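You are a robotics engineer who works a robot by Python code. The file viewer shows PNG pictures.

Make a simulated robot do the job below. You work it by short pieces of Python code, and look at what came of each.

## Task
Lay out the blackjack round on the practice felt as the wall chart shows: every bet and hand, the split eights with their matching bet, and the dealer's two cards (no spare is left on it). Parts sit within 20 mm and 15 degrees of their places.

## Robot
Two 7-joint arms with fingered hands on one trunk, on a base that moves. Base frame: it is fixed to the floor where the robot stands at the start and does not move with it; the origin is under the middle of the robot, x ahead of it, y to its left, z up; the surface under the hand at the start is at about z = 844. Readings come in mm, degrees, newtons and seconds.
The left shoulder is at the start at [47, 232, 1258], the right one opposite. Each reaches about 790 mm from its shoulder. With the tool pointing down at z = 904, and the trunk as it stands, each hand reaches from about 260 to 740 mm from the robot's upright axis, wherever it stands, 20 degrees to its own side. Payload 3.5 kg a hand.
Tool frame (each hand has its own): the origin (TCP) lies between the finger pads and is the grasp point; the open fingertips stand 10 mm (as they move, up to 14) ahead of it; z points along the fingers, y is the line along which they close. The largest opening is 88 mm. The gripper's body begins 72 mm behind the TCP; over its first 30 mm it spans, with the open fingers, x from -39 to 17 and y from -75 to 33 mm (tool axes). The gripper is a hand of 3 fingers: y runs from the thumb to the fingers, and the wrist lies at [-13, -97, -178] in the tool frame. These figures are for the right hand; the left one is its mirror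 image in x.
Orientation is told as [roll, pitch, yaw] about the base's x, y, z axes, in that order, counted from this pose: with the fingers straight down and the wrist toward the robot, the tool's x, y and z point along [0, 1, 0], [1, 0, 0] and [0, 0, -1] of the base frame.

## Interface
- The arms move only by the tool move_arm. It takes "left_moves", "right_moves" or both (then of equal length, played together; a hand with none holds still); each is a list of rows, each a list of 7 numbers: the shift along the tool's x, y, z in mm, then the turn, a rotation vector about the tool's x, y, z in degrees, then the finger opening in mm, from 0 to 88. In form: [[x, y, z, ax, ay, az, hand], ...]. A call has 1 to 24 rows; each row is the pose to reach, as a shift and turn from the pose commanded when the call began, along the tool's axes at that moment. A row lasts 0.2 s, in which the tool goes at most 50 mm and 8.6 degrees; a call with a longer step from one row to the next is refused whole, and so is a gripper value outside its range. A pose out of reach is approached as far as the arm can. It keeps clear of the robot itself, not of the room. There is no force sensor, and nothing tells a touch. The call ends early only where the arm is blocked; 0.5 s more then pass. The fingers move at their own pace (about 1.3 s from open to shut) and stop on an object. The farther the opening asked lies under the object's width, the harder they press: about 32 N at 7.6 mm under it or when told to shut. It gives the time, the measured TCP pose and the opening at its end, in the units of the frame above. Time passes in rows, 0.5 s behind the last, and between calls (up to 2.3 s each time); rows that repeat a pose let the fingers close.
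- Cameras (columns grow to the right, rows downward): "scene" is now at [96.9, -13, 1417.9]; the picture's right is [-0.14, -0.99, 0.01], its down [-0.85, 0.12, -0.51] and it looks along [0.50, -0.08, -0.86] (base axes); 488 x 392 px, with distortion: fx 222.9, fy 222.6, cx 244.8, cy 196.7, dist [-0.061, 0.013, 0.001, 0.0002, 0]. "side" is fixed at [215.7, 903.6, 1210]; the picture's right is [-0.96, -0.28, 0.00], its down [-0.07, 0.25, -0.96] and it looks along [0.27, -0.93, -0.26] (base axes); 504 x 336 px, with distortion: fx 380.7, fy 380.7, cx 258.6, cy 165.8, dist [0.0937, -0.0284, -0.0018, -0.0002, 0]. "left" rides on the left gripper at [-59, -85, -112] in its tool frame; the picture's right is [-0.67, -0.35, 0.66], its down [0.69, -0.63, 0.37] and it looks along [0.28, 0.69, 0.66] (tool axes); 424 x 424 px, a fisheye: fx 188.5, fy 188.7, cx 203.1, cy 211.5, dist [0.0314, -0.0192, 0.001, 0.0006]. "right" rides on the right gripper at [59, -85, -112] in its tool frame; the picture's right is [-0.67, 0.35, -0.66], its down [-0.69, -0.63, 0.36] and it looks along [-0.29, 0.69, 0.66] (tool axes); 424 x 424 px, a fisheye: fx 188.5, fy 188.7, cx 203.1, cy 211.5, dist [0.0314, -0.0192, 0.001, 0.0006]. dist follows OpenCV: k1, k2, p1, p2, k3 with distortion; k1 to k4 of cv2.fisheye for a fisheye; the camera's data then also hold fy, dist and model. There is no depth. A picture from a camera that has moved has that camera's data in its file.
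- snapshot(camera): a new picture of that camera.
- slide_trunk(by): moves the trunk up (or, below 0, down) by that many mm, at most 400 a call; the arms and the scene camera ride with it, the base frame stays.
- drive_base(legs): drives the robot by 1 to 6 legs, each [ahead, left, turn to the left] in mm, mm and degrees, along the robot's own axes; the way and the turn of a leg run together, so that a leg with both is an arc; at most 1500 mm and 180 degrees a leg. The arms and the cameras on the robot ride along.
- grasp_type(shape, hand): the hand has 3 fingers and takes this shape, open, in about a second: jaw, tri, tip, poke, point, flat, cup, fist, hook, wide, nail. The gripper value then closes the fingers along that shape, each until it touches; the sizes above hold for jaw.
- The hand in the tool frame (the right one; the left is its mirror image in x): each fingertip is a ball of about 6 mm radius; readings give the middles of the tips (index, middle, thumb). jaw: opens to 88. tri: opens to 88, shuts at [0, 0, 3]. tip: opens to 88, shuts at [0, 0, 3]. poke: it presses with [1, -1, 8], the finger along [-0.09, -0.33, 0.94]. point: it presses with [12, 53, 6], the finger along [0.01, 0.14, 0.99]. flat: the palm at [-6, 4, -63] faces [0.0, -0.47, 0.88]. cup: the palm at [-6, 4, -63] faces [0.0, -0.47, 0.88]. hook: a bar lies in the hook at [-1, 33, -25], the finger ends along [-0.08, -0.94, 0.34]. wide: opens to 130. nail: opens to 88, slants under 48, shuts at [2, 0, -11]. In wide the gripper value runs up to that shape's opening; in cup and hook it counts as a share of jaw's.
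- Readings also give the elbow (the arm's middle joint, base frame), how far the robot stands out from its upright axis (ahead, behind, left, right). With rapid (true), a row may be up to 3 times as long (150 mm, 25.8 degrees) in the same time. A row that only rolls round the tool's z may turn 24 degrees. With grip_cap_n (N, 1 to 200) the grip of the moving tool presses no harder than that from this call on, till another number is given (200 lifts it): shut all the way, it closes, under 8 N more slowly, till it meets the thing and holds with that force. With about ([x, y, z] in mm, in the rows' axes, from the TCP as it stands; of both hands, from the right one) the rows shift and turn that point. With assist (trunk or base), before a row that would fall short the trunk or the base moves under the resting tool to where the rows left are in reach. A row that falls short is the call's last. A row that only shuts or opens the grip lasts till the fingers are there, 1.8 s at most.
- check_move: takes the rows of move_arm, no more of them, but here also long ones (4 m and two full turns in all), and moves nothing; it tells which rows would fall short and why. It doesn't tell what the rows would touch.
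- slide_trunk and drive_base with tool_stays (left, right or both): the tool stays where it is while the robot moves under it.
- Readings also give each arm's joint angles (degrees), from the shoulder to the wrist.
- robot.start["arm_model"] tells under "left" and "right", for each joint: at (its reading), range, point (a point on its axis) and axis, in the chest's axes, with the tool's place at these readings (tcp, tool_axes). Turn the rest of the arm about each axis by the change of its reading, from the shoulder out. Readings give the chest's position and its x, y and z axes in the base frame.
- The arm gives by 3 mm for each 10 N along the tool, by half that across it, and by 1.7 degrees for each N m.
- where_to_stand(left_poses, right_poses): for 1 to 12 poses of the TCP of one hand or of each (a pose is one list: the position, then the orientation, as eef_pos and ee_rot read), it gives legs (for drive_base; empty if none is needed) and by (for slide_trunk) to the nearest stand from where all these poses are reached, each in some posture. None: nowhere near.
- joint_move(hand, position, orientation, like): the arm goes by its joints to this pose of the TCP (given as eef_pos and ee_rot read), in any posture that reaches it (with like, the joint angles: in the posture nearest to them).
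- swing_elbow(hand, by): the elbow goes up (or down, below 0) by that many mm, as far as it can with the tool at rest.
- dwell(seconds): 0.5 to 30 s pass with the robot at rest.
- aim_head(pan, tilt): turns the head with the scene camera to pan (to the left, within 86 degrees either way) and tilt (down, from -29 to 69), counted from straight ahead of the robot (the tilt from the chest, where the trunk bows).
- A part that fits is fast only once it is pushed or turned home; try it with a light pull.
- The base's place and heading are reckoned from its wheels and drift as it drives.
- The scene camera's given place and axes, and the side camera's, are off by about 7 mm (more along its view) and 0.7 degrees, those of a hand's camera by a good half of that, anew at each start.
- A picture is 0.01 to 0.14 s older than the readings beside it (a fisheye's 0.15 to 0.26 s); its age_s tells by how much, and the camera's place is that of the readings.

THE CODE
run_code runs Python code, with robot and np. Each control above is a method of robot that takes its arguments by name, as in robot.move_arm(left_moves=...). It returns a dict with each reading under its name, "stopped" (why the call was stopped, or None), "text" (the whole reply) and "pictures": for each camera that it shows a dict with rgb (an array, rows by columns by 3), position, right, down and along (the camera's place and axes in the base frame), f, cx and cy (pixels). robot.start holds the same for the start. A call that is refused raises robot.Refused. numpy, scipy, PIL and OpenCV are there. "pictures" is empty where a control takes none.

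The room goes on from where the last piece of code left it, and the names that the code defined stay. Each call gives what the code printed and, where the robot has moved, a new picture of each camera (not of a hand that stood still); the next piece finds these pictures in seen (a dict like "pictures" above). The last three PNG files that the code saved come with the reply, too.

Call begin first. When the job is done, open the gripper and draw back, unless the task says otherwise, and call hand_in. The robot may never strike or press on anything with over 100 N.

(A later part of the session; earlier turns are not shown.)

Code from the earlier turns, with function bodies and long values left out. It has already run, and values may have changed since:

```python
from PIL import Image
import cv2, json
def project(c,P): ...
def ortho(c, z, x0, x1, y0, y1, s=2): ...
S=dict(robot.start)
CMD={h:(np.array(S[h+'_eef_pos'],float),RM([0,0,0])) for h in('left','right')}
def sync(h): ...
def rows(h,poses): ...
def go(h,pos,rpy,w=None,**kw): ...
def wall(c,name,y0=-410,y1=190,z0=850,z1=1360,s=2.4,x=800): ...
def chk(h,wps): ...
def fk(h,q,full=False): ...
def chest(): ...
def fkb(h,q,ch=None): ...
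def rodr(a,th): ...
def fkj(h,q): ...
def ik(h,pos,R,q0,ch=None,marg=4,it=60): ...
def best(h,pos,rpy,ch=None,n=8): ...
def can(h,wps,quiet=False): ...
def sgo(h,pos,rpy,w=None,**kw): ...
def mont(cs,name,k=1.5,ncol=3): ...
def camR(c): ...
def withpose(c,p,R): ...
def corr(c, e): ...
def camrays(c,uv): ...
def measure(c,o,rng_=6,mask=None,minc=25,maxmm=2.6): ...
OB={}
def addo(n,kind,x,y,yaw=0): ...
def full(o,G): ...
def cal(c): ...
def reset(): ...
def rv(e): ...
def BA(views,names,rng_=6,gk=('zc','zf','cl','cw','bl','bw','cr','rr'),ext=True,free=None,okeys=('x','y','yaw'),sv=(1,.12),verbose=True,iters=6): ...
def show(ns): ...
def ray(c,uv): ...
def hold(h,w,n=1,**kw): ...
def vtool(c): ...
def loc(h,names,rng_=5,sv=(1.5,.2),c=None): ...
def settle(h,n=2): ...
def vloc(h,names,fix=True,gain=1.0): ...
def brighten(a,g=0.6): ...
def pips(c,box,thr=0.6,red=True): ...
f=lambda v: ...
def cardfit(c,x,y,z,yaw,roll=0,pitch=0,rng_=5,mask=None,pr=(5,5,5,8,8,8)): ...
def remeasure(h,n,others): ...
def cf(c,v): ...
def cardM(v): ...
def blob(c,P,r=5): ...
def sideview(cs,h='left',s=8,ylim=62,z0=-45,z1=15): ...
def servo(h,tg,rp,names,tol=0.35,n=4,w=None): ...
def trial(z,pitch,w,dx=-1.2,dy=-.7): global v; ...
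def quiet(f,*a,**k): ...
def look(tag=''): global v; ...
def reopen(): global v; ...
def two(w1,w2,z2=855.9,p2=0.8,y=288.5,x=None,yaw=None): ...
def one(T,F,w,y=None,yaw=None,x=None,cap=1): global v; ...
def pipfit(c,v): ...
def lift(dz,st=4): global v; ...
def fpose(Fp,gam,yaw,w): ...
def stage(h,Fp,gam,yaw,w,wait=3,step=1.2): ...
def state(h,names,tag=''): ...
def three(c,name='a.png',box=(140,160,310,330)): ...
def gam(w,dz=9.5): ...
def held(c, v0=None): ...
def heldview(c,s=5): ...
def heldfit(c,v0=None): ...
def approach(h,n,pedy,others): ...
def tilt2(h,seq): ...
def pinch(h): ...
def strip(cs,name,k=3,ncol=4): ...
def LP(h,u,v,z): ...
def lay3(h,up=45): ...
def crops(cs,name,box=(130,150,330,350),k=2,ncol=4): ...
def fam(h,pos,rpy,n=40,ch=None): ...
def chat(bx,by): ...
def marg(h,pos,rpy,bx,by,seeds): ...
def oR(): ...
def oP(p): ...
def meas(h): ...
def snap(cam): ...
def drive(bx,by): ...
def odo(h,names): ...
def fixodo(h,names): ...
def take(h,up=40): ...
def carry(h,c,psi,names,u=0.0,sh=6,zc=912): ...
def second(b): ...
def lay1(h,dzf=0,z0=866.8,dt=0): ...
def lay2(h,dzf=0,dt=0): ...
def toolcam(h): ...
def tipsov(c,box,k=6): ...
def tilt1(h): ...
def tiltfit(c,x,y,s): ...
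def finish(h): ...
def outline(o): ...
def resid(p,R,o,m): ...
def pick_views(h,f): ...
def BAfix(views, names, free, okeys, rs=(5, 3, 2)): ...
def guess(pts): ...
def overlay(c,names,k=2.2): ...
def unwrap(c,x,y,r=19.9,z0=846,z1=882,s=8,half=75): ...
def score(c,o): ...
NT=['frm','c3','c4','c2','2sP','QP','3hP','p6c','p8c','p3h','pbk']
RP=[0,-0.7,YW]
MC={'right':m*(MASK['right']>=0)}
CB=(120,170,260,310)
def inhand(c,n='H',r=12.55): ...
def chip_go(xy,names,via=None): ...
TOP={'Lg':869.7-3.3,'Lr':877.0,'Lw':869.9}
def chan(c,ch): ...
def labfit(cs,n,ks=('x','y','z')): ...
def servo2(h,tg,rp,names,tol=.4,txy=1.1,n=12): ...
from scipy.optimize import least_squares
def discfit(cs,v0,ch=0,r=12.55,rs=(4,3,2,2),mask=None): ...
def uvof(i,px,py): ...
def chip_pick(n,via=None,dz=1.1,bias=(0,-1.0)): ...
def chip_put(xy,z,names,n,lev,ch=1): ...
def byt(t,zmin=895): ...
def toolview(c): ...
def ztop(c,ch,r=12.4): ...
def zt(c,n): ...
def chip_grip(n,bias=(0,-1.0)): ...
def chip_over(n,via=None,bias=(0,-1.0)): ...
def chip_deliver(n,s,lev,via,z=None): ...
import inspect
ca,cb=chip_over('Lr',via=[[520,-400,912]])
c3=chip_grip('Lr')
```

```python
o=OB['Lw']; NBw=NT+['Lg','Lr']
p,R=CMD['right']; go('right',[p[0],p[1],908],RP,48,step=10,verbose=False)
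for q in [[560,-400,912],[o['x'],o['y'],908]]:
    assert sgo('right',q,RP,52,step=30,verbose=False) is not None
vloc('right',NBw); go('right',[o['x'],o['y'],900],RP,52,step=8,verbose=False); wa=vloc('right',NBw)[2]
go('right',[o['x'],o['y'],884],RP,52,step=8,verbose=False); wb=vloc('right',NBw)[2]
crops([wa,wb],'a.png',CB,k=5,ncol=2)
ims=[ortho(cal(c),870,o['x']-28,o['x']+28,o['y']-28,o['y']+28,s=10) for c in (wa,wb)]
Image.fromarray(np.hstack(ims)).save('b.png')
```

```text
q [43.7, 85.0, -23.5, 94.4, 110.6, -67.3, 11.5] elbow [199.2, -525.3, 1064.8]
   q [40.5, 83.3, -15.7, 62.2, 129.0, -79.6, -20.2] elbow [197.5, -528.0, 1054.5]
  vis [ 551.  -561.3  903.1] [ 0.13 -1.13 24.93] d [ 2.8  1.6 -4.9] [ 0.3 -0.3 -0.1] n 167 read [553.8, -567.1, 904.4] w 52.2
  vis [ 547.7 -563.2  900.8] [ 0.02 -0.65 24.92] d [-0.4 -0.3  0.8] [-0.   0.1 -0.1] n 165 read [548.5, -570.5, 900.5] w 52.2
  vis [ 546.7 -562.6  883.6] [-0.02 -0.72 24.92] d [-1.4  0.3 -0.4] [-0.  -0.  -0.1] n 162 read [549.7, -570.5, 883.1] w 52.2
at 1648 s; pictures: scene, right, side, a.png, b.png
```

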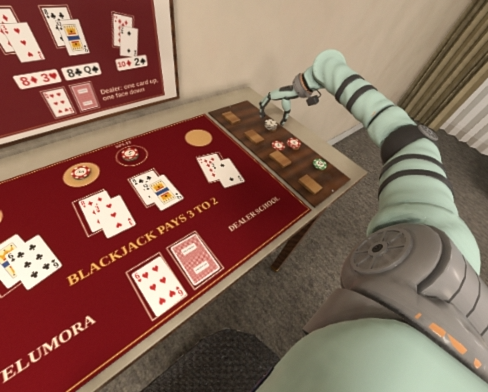

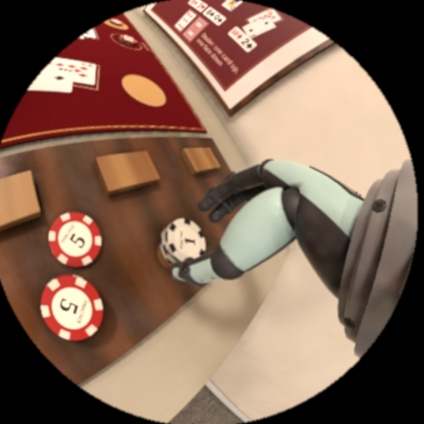

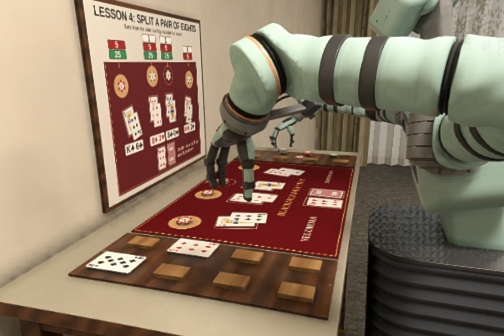

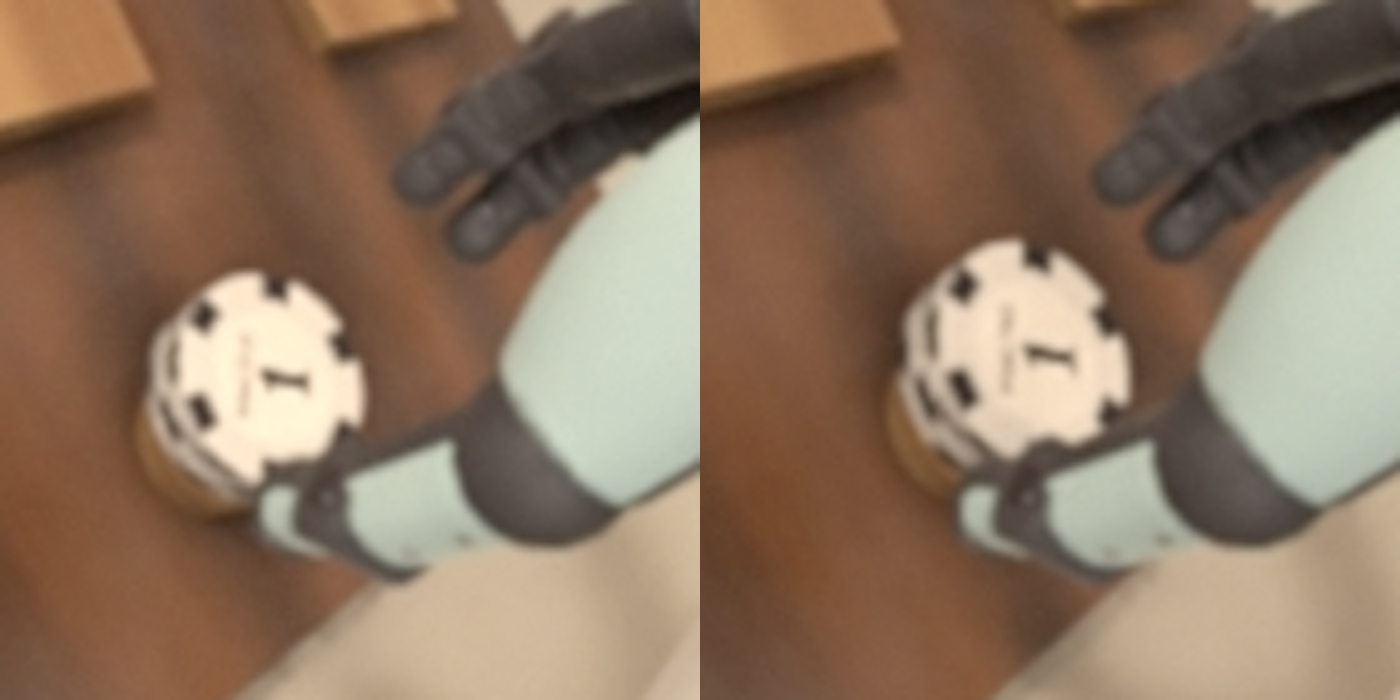

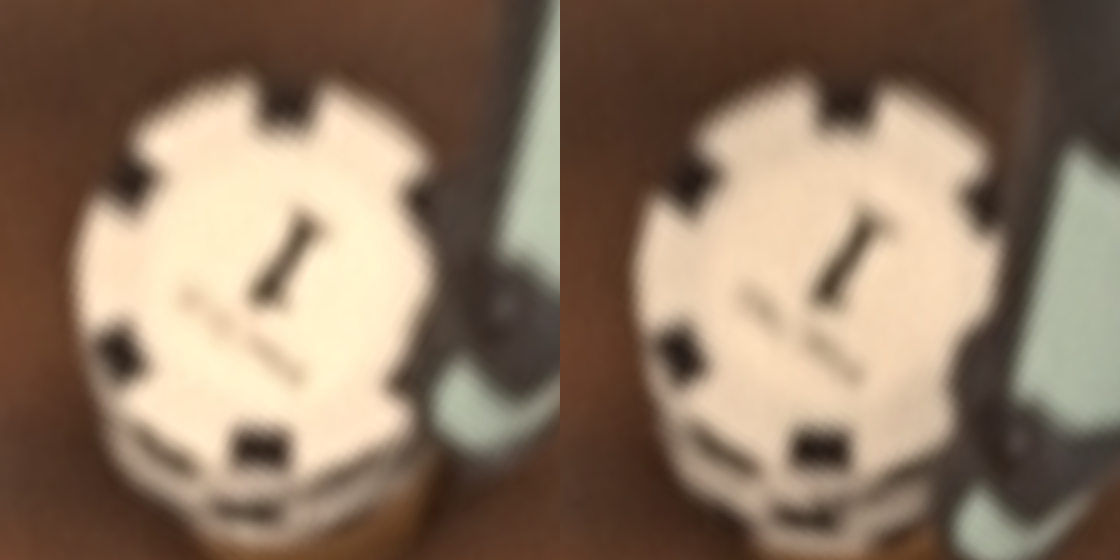

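```python
from scipy.ndimage import gaussian_filter
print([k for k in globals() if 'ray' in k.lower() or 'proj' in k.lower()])
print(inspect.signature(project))
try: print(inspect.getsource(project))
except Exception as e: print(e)
q=labfit([wa,wb],'Lr'); q=labfit([wa,wb],'Lr',('x','y'))
im=ortho(cal(wb),863.6,q['x']-24,q['x']+24,q['y']-24,q['y']+24,s=16); Image.fromarray(im).save('a.png')
print(MC['right'].shape, MC['right'].dtype, MC['right'][240,185],MC['right'][250,260])
mm=wb['rgb'].copy(); mm[MC['right']>0]//=2; crops([dict(rgb=mm)],'b.png',CB,k=5,ncol=1)
```

```text
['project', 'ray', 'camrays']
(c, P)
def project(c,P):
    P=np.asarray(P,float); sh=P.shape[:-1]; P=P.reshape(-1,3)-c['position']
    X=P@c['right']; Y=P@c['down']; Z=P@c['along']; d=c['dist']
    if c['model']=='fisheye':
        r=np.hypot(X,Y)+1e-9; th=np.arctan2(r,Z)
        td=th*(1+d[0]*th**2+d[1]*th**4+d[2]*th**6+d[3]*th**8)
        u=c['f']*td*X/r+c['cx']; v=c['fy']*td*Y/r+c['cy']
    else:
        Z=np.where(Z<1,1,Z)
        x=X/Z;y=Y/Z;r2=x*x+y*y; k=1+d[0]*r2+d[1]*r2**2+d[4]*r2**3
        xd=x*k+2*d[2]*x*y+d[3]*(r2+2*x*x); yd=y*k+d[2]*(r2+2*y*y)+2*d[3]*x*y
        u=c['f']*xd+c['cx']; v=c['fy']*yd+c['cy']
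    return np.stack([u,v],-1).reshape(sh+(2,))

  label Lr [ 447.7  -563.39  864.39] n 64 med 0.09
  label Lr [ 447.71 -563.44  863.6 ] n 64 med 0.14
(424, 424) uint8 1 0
at 1648 s; pictures: a.png, b.png
```

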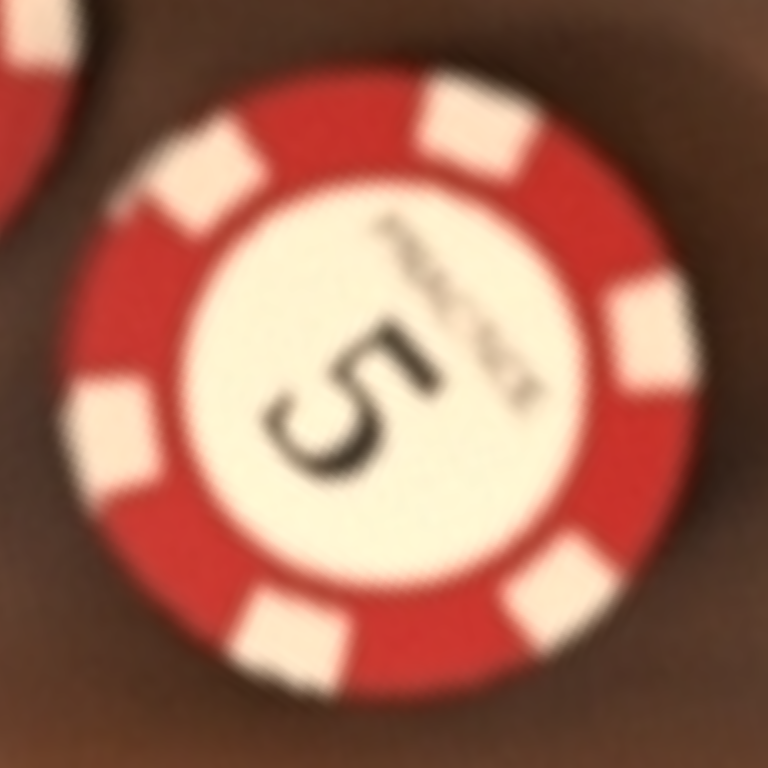

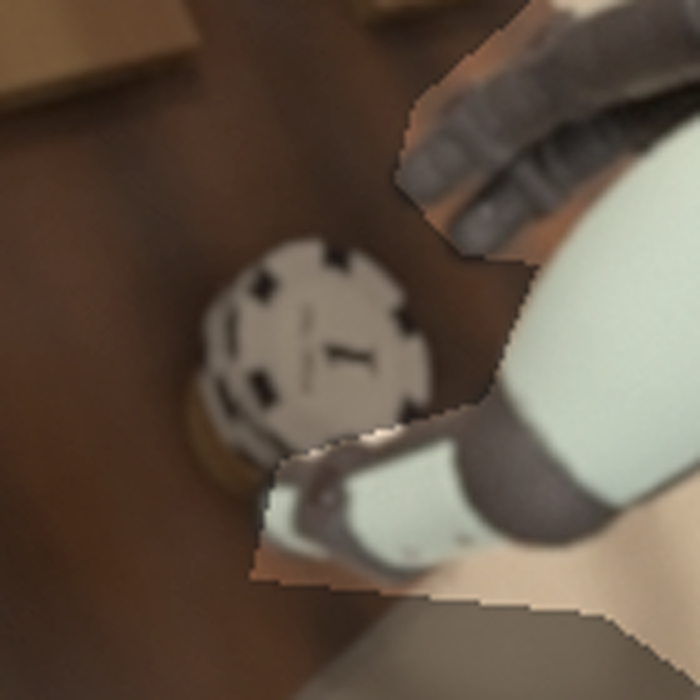

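```python
from scipy.special import expit
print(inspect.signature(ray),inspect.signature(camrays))
def pixrays(k,u,v):
    x=(u-k['cx'])/k['f']; y=(v-k['cy'])/k['fy']; td=np.hypot(x,y)+1e-12; th=td.copy(); d=k['dist']
    for _ in range(8): th=td/(1+d[0]*th**2+d[1]*th**4+d[2]*th**6+d[3]*th**8)
    D=np.stack([np.sin(th)*x/td,np.sin(th)*y/td,np.cos(th)],-1); return D@camR(k).T
SP=dict(r0=14.3,hw=11.0,sg=0.9)
def spot_prep(k,v,ch,rr=(11.3,17.8)):
    uv=project(k,np.array([[v['x']+22*np.cos(a),v['y']+22*np.sin(a),v['z']] for a in np.linspace(0,6.28,24)]))
    u0,v0=np.floor(uv.min(0)).astype(int)-2; u1,v1=np.ceil(uv.max(0)).astype(int)+3
    u0=max(u0,0);v0=max(v0,0);u1=min(u1,424);v1=min(v1,424)
    U,V=np.meshgrid(u0+(np.arange((u1-u0)*3)-1)/3,v0+(np.arange((v1-v0)*3)-1)/3); D=pixrays(k,U,V); p=k['position']
    X=p+D*((v['z']-p[2])/D[...,2])[...,None]; r=np.hypot(X[...,0]-v['x'],X[...,1]-v['y'])[1::3,1::3]
    sel=(r>rr[0])&(r<rr[1])&(MC['right'][v0:v1,u0:u1]>0)
    return dict(D=D,p=p,sel=sel,I=k['rgb'][v0:v1,u0:u1,ch].astype(float)[sel])
def spot_res(P,v,lab=False):
    D,p=P['D'],P['p']; t=(v['z']-p[2])/D[...,2]; x=p[0]+D[...,0]*t-v['x']; y=p[1]+D[...,1]*t-v['y']; r=np.hypot(x,y)
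    a=np.abs((np.degrees(np.arctan2(y,x))-v['ph']+30)%60-30)
    m=expit((r-v['r0'])/.12)*expit(np.radians(v['hw']-a)*r/.12)
    A=[gaussian_filter(m,v['sg']*3)[1::3,1::3][P['sel']]]
    if lab: A.append(gaussian_filter(expit((v['rl']-r)/.12),v['sg']*3)[1::3,1::3][P['sel']])
    A=np.stack(A+[np.ones(len(P['I']))],1); co=np.linalg.lstsq(A,P['I'],rcond=None)[0]
    return (A@co-P['I']),co
def spot_solve(ks,v,free,ch=1,lab=False,rr=(11.3,17.8),sign=-1):
    v={**SP,'rl':12.5,**v}; Ps=[spot_prep(k,v,ch,rr) for k in ks]
    if v.get('ph') is None:
        sc=[]
        for ph in range(0,60,4):
            rs=[spot_res(P,{**v,'ph':ph},lab) for P in Ps]; sc.append(sum((r**2).sum()*(1 if co[0]*sign>0 else 9) for r,co in rs))
        v['ph']=4.*np.argmin(sc)
    for it in range(3):
        x0=np.array([v[k] for k in free],float)
        f=lambda x:np.concatenate([spot_res(P,{**v,**dict(zip(free,x0+x))},lab)[0] for P in Ps])
        s=least_squares(lambda x:f(x-1),np.ones(len(free)),loss='soft_l1',f_scale=10,diff_step=1e-2,max_nfev=25); v.update(zip(free,map(float,x0+s.x-1)))
        Ps=[spot_prep(k,v,ch,rr) for k in ks]
    v['rms']=float(np.sqrt((s.fun**2).mean())); v['amp']=float(spot_res(Ps[0],v,lab)[1][0]); return v
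pr=lambda v:{k:round(x,2) for k,x in v.items() if isinstance(x,float)}
v=spot_solve([cal(wb),cal(wa)],dict(x=447.7,y=-563.4,z=863.6),['x','y','ph','r0','hw','sg','rl'],lab=True,sign=1); print(pr(v))
v=spot_solve([toolview(c3)],dict(x=.9,y=-.7,z=0.),['x','y','ph','r0','hw','sg','rl'],lab=True,sign=1); print(pr(v))
v=spot_solve([cal(wb),cal(wa)],dict(x=548.2,y=-562.5,z=870.2),['x','y','ph','r0','hw','sg']); print(pr(v))
v=spot_solve([cal(wb),cal(wa)],v,['x','y','z','ph','r0','hw','sg']); print(pr(v))
```

```text
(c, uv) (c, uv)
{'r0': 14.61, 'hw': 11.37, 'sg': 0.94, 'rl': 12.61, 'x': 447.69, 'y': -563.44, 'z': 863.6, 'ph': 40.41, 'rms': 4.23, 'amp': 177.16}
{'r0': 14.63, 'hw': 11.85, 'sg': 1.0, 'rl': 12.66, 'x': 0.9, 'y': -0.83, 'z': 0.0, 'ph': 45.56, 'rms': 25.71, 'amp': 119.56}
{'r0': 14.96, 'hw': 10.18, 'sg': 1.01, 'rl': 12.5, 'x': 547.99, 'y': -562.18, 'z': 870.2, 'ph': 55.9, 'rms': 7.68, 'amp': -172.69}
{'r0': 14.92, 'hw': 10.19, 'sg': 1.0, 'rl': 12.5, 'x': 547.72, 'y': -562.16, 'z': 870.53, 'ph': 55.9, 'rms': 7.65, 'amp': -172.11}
at 1648 s; pictures: none, as the robot has not moved
```

```python
SP.update(r0=14.95,hw=10.2,sg=1.0)
def spotfit(cs,n,ks=('x','y')):
    o=dict(OB[n]); v=spot_solve([cal(c) for c in cs],dict(x=o['x'],y=o['y'],z=o['z']),list(ks)+['ph'])
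    print('  spots',n,np.round([v['x'],v['y'],v['z']],2),'ph',round(v['ph'],1),'rms',round(v['rms'],1),'amp',round(v['amp']))
    o.update({k:v[k] for k in ks}); o['r']=19.95; return o
def ztopw(c):
    k=toolview(c); best=None
    for z0 in (0.,-2.):
        v=spot_solve([k],dict(x=.9,y=-.7,z=z0),['x','z','ph'],rr=(11.3,17.3))
        if best is None or v['rms']/abs(v['amp'])<best['rms']/abs(best['amp']): best=v
    v=best; print('   spots in hand x',round(v['x'],2),'rms',round(v['rms'],1),'amp',round(v['amp']))
    if v['amp']>-80 or v['rms']>0.14*abs(v['amp']): print('  no chip seen in hand'); return None
    return round(-v['z'],2)
v=spot_solve([toolview(c3)],dict(x=.9,y=-.7,z=0.,r0=14.6,hw=11.4,rl=12.6),['x','z','ph'],lab=True,sign=1); print('red test',pr(v),ztop(c3,1))
TOP['Lw']=870.4; OB['Lw']['z']=870.4; OB['Lw'].update(spotfit([wa,wb],'Lw')); o=OB['Lw']
go('right',[o['x'],o['y']-1.0,o['z']+4],RP,47,step=4,verbose=False,grip_cap_n=2.5); wc=vloc('right',NBw)[2]
spotfit([wc],'Lw'); spotfit([wa,wb,wc],'Lw',('x','y','z'))
crops([wc],'a.png',CB,k=5,ncol=1); Image.fromarray(unwrap(wc,o['x'],o['y'])).save('b.png')
```

```text
red test {'r0': 14.6, 'hw': 11.4, 'sg': 1.0, 'rl': 12.6, 'x': 0.97, 'y': -0.7, 'z': 0.15, 'ph': 45.64, 'rms': 25.78, 'amp': 120.33} -0.17
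  spots Lw [ 547.83 -562.17  870.4 ] ph 55.9 rms 7.7 amp -189
  vis [ 547.7 -562.2  874.8] [-0.03 -0.77 24.91] d [-0.1  1.   0.4] [-0.  -0.1 -0.1] n 158 read [550.9, -569.8, 874.3] w 47.6
  spots Lw [ 547.74 -562.19  870.4 ] ph 55.6 rms 20.1 amp -156
  spots Lw [ 547.94 -562.19  870.23] ph 55.8 rms 13.4 amp -188
at 1649 s; pictures: scene, right, side, a.png, b.png
```

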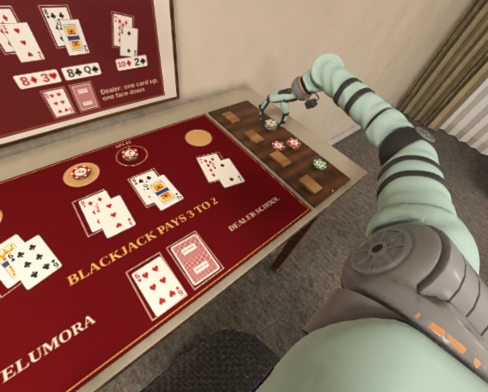

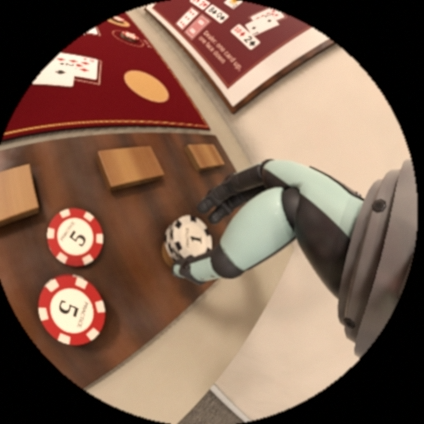

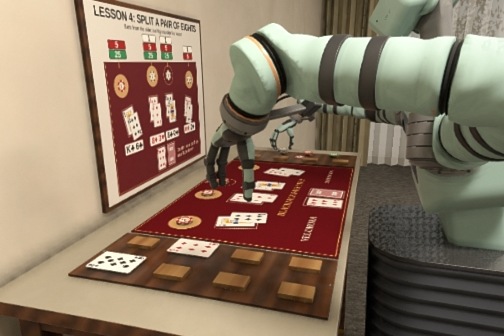

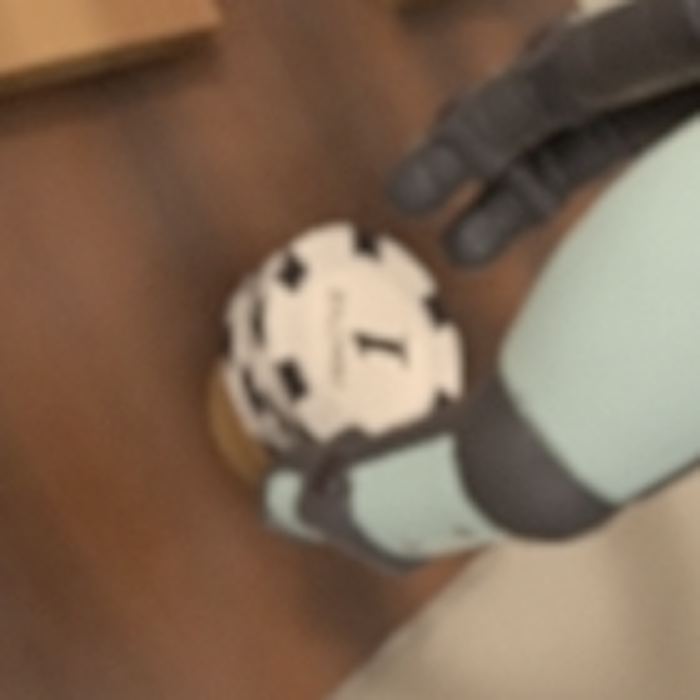

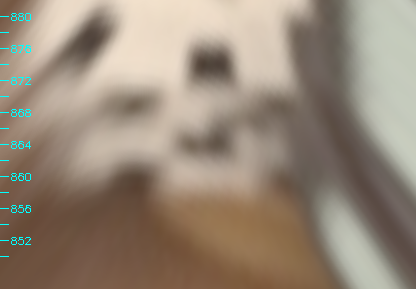

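```python
MCw=cv2.erode(MC['right'],np.ones((7,7),np.uint8))
def spot_prep(k,v,ch,rr=(11.3,17.8)):
    uv=project(k,np.array([[v['x']+22*np.cos(a),v['y']+22*np.sin(a),v['z']] for a in np.linspace(0,6.28,24)]))
    u0,v0=np.floor(uv.min(0)).astype(int)-2; u1,v1=np.ceil(uv.max(0)).astype(int)+3
    u0=max(u0,0);v0=max(v0,0);u1=min(u1,424);v1=min(v1,424)
    U,V=np.meshgrid(u0+(np.arange((u1-u0)*3)-1)/3,v0+(np.arange((v1-v0)*3)-1)/3); D=pixrays(k,U,V); p=k['position']
    X=p+D*((v['z']-p[2])/D[...,2])[...,None]; r=np.hypot(X[...,0]-v['x'],X[...,1]-v['y'])[1::3,1::3]
    sel=(r>rr[0])&(r<rr[1])&(MCw[v0:v1,u0:u1]>0)
    return dict(D=D,p=p,sel=sel,I=k['rgb'][v0:v1,u0:u1,ch].astype(float)[sel])
spotfit([wc],'Lw'); spotfit([wa,wb,wc],'Lw',('x','y','z'))
v=spot_solve([toolview(c3)],dict(x=.9,y=-.7,z=0.,r0=14.6,hw=11.4,rl=12.6),['x','z','ph'],lab=True,sign=1); print('red test',pr(v),ztop(c3,1))
c3w=chip_grip('Lw'); print(TOP,S['right_width'])
```

```text
spots Lw [ 547.75 -562.21  870.4 ] ph 55.8 rms 8.2 amp -163
  spots Lw [ 547.89 -562.19  870.29] ph 55.9 rms 6.6 amp -190
red test {'r0': 14.6, 'hw': 11.4, 'sg': 1.0, 'rl': 12.6, 'x': 1.08, 'y': -0.7, 'z': 0.26, 'ph': 45.63, 'rms': 14.42, 'amp': 157.45} -0.17
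  servo ok 1 [ 0.5 -0.5 -0.1]
 w 33.7 rpy [ 0.1 -0.8 24.9] finger [ 569.  -554.   867.5] thumb [ 527.6 -573.2  866.9] n 156
   spots in hand x 1.53 rms 22.2 amp -150
  no chip seen in hand
  ztop at closing None -> top None
Traceback (most recent call last):
  File "code195", line 12, in <module>
    c3w=chip_grip('Lw'); print(TOP,S['right_width'])
  File "code181", line 12, in chip_grip
    if z is None or tr==2: crops([c0,c1],'m.png',CB,k=3.5,ncol=2); raise RuntimeError('check grip')
                                                                   ^^^^^^^^^^^^^^^^^^^^^^^^^^^^^^^^
RuntimeError: check grip
at 1655 s; pictures: scene, right, side, m.png
```

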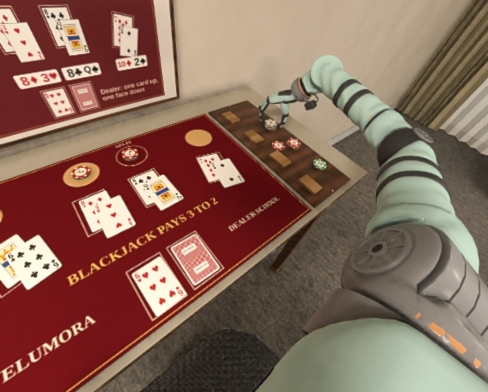

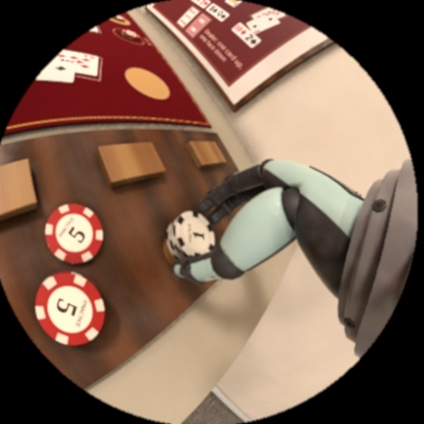

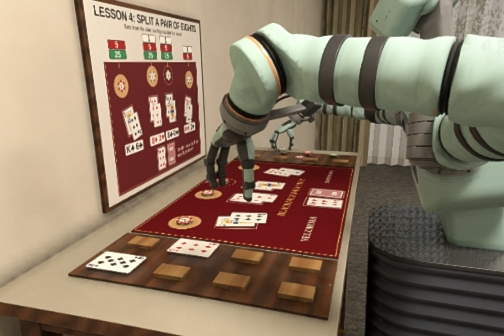

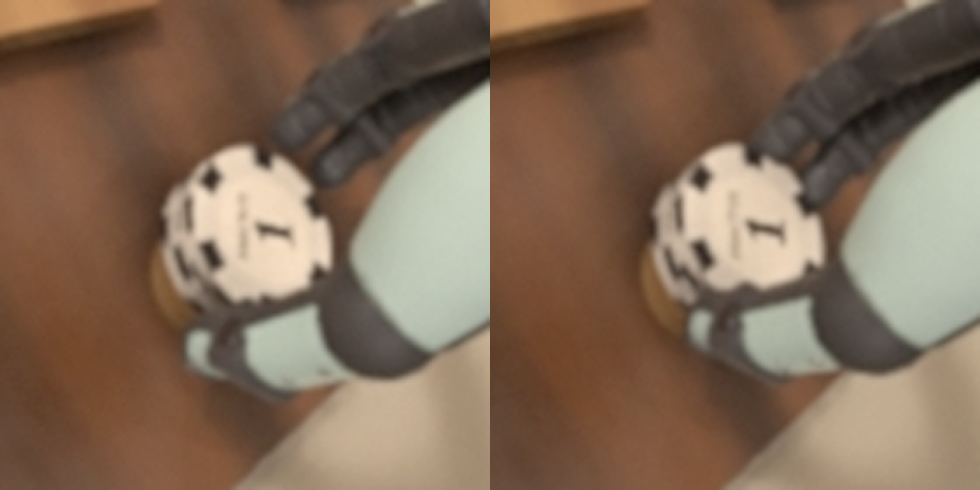

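```python
U_,V_=np.meshgrid(np.arange(424),np.arange(424)); MCw=MCw.copy(); MCw[(U_>174)&(U_<260)&(V_<300)&(V_>249.5-(U_-190)*0.25)]=0
v=spot_solve([toolview(c3)],dict(x=.9,y=-.7,z=0.,r0=14.6,hw=11.4,rl=12.6),['x','z','ph'],lab=True,sign=1); print('red test',pr(v),ztop(c3,1))
c=state('right',NBw); OB['Lw'].update(spotfit([c],'Lw'))
c3w=chip_grip('Lw'); print(TOP,S['right_width'])
```

```text
red test {'r0': 14.6, 'hw': 11.4, 'sg': 1.0, 'rl': 12.6, 'x': 1.17, 'y': -0.7, 'z': 0.31, 'ph': 45.39, 'rms': 8.41, 'amp': 166.34} -0.17
 w 45.4 rpy [ 0.1 -0.8 24.9] finger [ 574.4 -551.6  867.5] thumb [ 522.3 -575.7  866.7] n 156
  spots Lw [ 548.37 -561.65  870.4 ] ph 56.4 rms 8.0 amp -174
  servo ok 1 [-0.4 -0.1  0.2]
 w 35.0 rpy [ 0.  -0.8 24.9] finger [ 569.3 -552.8  867.8] thumb [ 526.7 -572.6  867.1] n 156
   spots in hand x 0.77 rms 10.8 amp -168
  ztop at closing -0.74 -> top 871.18
 w 35.0 rpy [ 0.  -0.8 24.9] finger [ 569.6 -553.   869.7] thumb [ 527.  -572.8  869. ] n 153
   spots in hand x 0.69 rms 13.3 amp -177
  ztop at 3 mm -0.84
 w 35.0 rpy [ 0.  -0.7 24.9] finger [ 569.  -553.4  902.6] thumb [ 526.4 -573.2  902.1] n 168
   spots in hand x 0.69 rms 13.2 amp -177
  ztop lifted -0.84
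{'Lg': 859.8000000000001, 'Lr': 863.6000000000001, 'Lw': 867.1} 35.0
at 1664 s; pictures: scene, right, side, m.png
```

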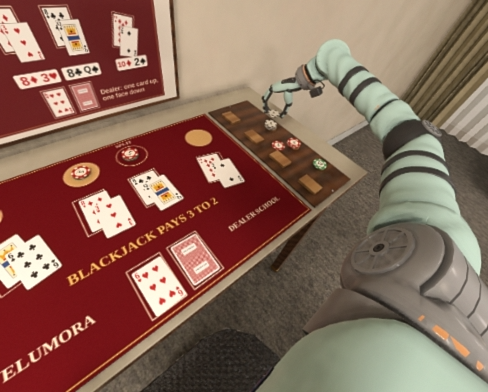

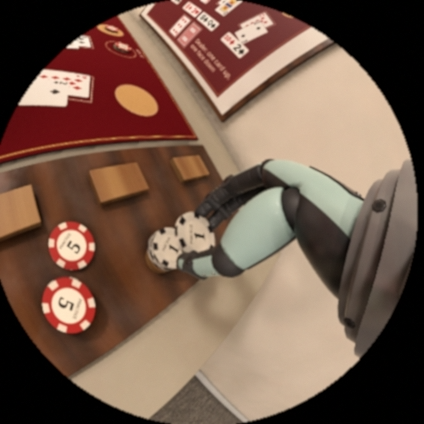

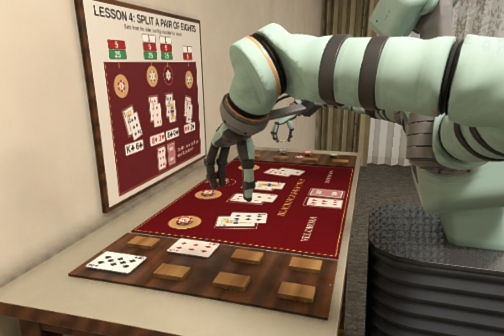

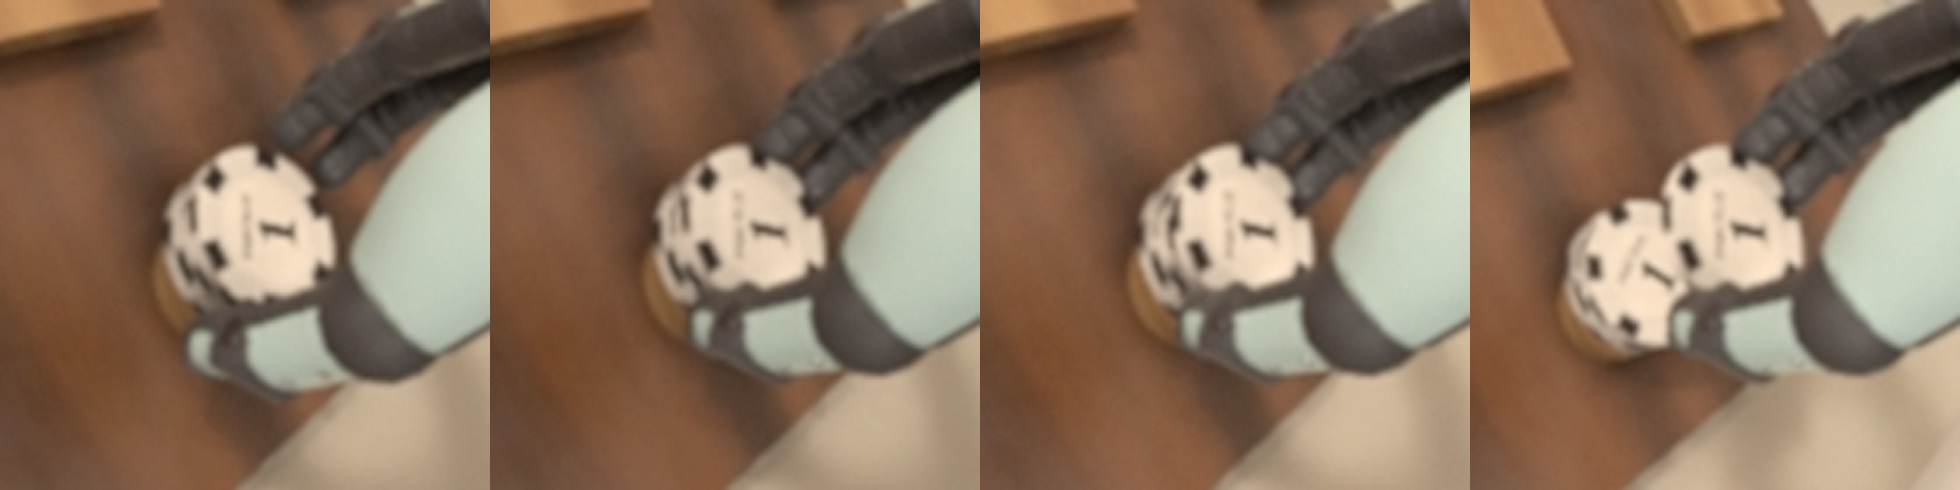

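```python
crops([c3w],'a.png',(135,195,235,295),k=9,ncol=1)
p,R=vtool(c3w); print(p)
Image.fromarray(np.hstack([unwrap(c3w,548,-562.2),unwrap(c3w,p[0]+.3,p[1]+1,z0=882,z1=918)])).save('b.png')
spotfit([c3w],'Lw')
```

```text
[ 547.63378848 -563.33491566  905.32171132]
  spots Lw [ 549.27 -562.27  867.1 ] ph 34.3 rms 41.2 amp -118
at 1664 s; pictures: a.png, b.png
```

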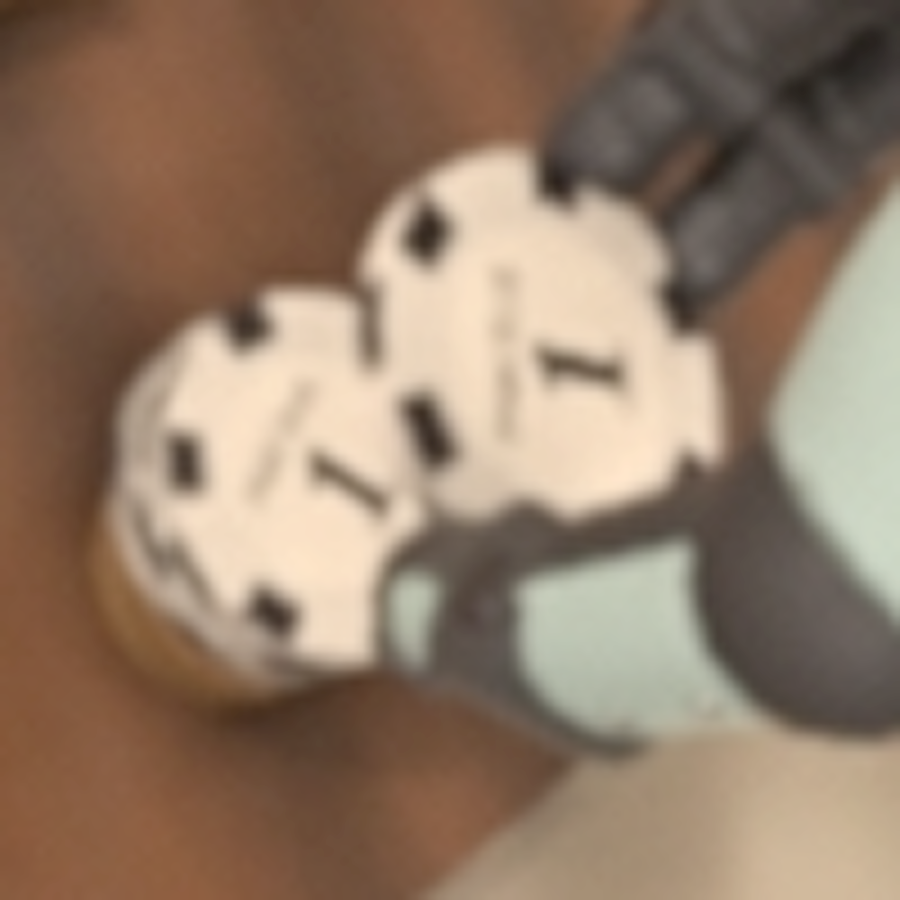

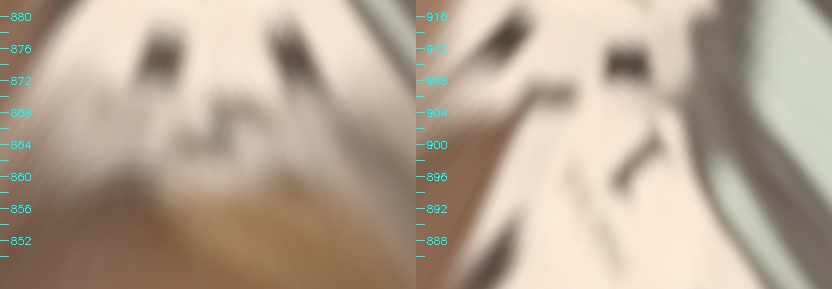

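```python
chip_deliver('Lw','s2',2,via=[[570,-400,908]],z=856.7)
```

```text
q [44.3, 83.5, -23.1, 93.0, 110.2, -69.2, 11.4] elbow [203.3, -524.6, 1056.4]
   q [82.5, 37.0, -50.1, 83.1, 79.3, -85.5, 57.5] elbow [384.9, -322.0, 1023.9]
  vis [643.8 -41.1 905.8] [-0.11 -0.25 25.43] d [-3.6 -1.7  0.8] [-0.3  0.4  0.4] n 96 read [646.7, -45.7, 905.7] w 35.0
   spots in hand x 0.69 rms 13.4 amp -188
  ztop on arrival -0.86
  servo ok 1 [0.8 0.5 0.1]
  release at [646.1 -40.9 857. ]
 w 46.8 rpy [-0.3 -1.  25. ] finger [672.8 -28.5 854.5] thumb [619.5 -53.3 853.5] n 67
  spots s2n [647.03 -40.14 856.2 ] ph 56.6 rms 5.1 amp -191
  offset on lower chip -0.3 -0.7
at 1679 s; pictures: scene, right, side, a.png
```

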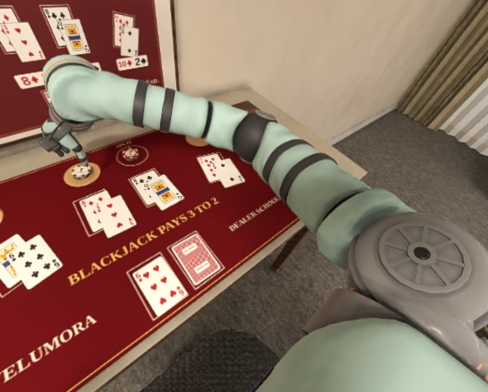

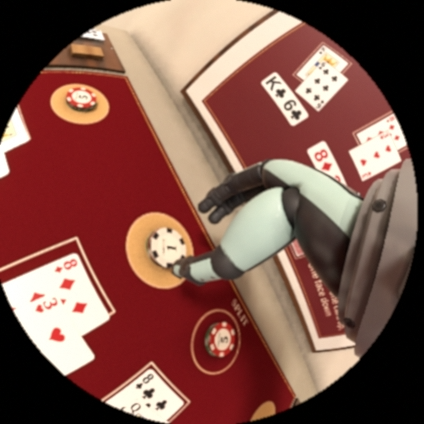

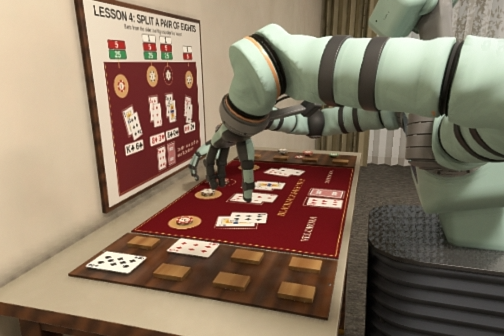

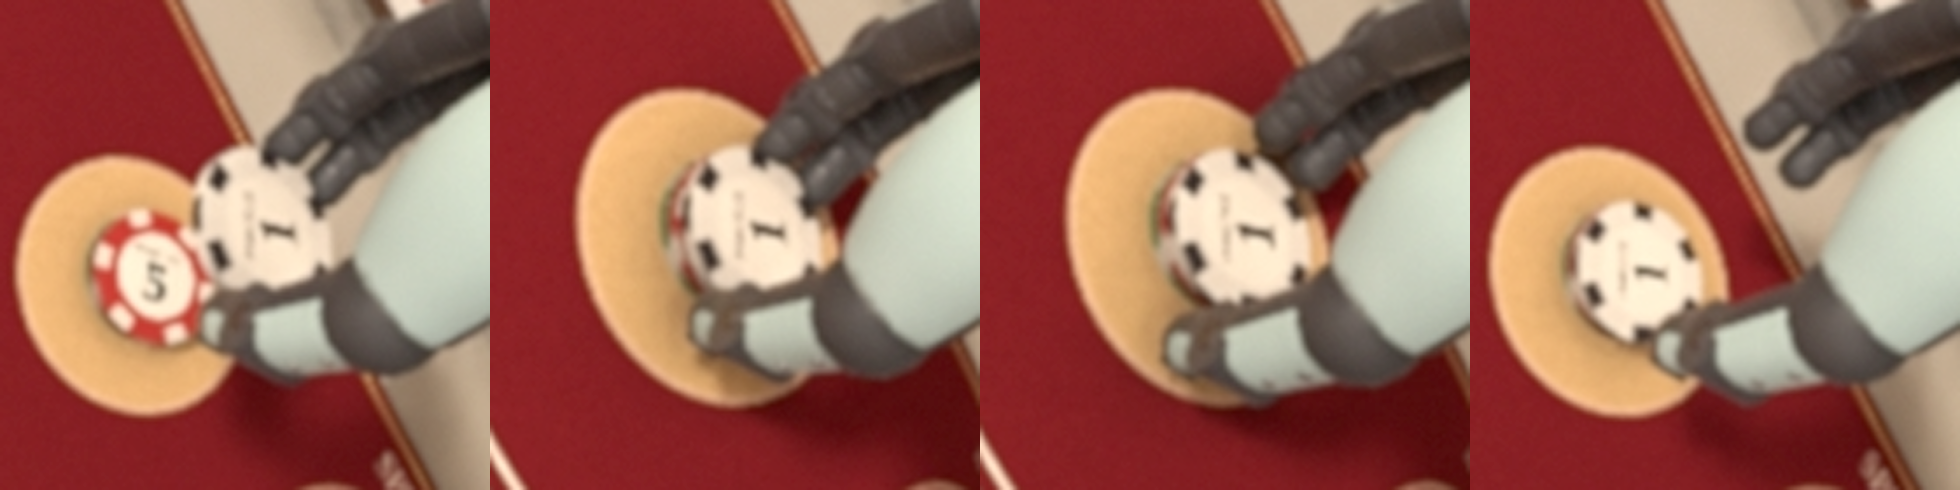

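```python
TOP['Lw']=867.3
ca,cb=chip_over('Lw',via=[[560,-400,912]]); spotfit([ca,cb],'Lw',('x','y','z'))
c3w=chip_grip('Lw'); print(TOP,S['right_width'])
```

```text
q [43.4, 85.7, -23.9, 94.6, 111.2, -66.3, 10.8] elbow [197.2, -525.3, 1066.5]
   q [40.6, 83.7, -16.4, 62.3, 129.7, -79.4, -20.4] elbow [197.3, -525.6, 1053.5]
  spots Lw [ 548.99 -562.78  867.3 ] ph 32.5 rms 6.0 amp -178
  spots Lw [ 549.32 -562.8   866.87] ph 32.5 rms 5.9 amp -178
  servo ok 1 [-0.3 -0.4 -0.3]
 w 35.2 rpy [-0.3 -1.  24.9] finger [ 570.2 -554.2  864.2] thumb [ 527.4 -574.1  863.4] n 149
   spots in hand x 1.35 rms 9.4 amp -168
  ztop at closing -0.6 -> top 867.39
 w 34.4 rpy [-0.2 -1.  24.9] finger [ 570.  -554.7  866.6] thumb [ 527.9 -574.3  865.8] n 151
   spots in hand x 1.59 rms 9.9 amp -177
  ztop at 3 mm -0.5
 w 34.4 rpy [-0.3 -0.8 25. ] finger [ 570.3 -554.   899.8] thumb [ 528.2 -573.6  899.1] n 165
   spots in hand x 1.62 rms 9.3 amp -167
  ztop lifted -0.51
{'Lg': 859.8000000000001, 'Lr': 863.6000000000001, 'Lw': 864.0} 34.4
at 1699 s; pictures: scene, right, side, m.png
```

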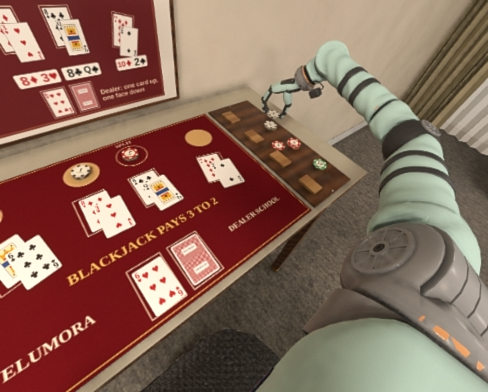

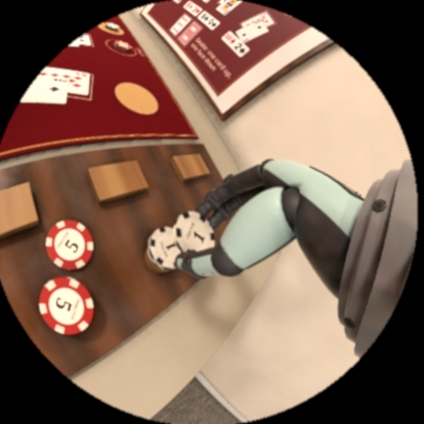

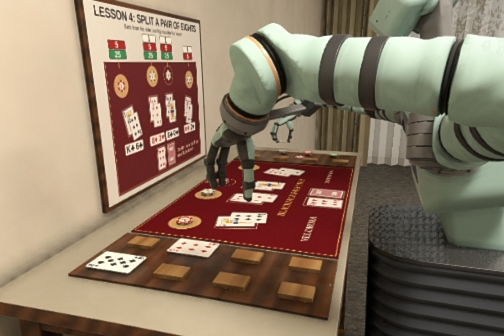

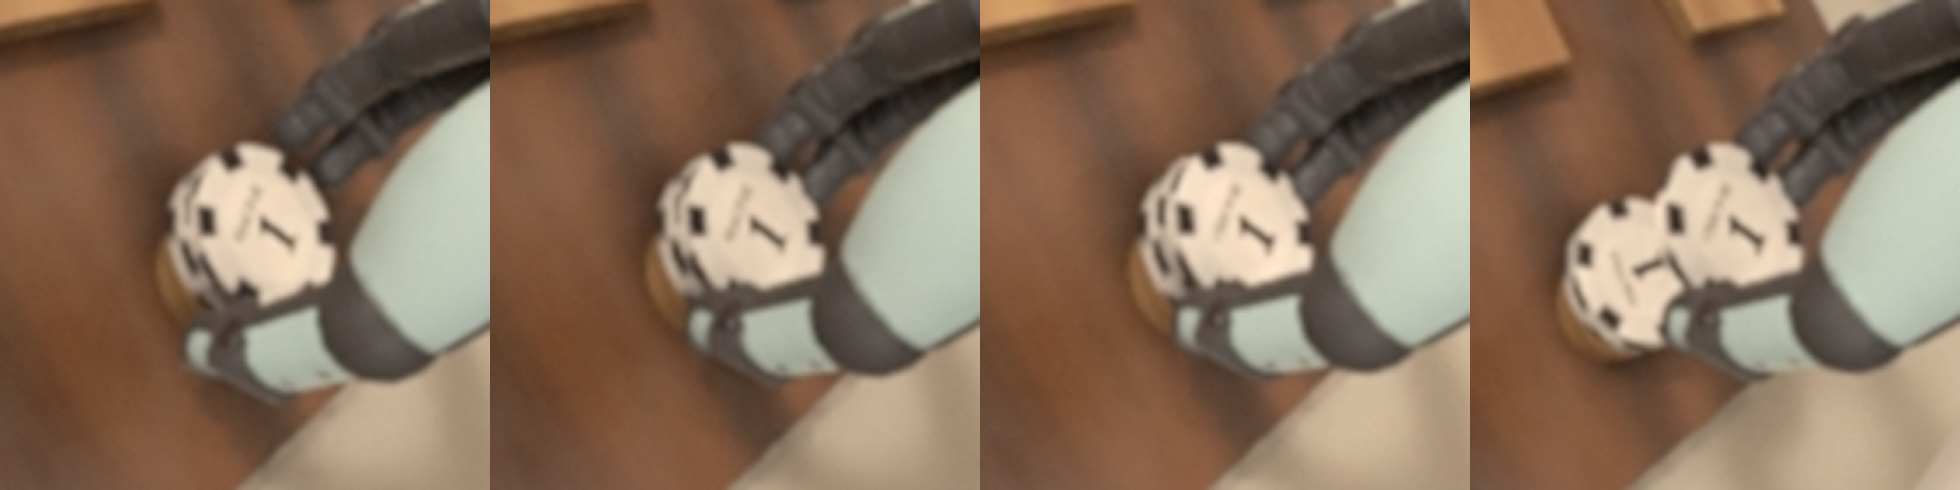

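```python
chip_deliver('Lw','s3',2,via=[[570,-400,908]],z=856.9)
```

```text
q [45.0, 83.6, -23.9, 92.6, 110.9, -69.5, 10.9] elbow [203.3, -523.0, 1060.5]
   q [75.0, 51.3, -44.4, 87.8, 86.3, -81.8, 45.5] elbow [349.3, -397.3, 1022.6]
  vis [ 646.3 -154.9  906.5] [ 0.03 -0.1  25.39] d [-2.5  0.8  1.5] [-0.2  0.6  0.4] n 97 read [650.8, -160.1, 905.5] w 34.1
   spots in hand x 1.44 rms 9.2 amp -186
  ztop on arrival -0.21
  servo ok 1 [-0.2 -0.5  0.1]
  release at [ 647.1 -156.6  855.1]
 w 46.4 rpy [-0.2 -0.8 25. ] finger [ 673.6 -144.3  852.4] thumb [ 620.7 -169.   851.6] n 57
  spots s3n [ 647.17 -155.98  856.2 ] ph 31.7 rms 5.7 amp -187
  offset on lower chip -1.6 -0.3
at 1715 s; pictures: scene, right, side, a.png
```

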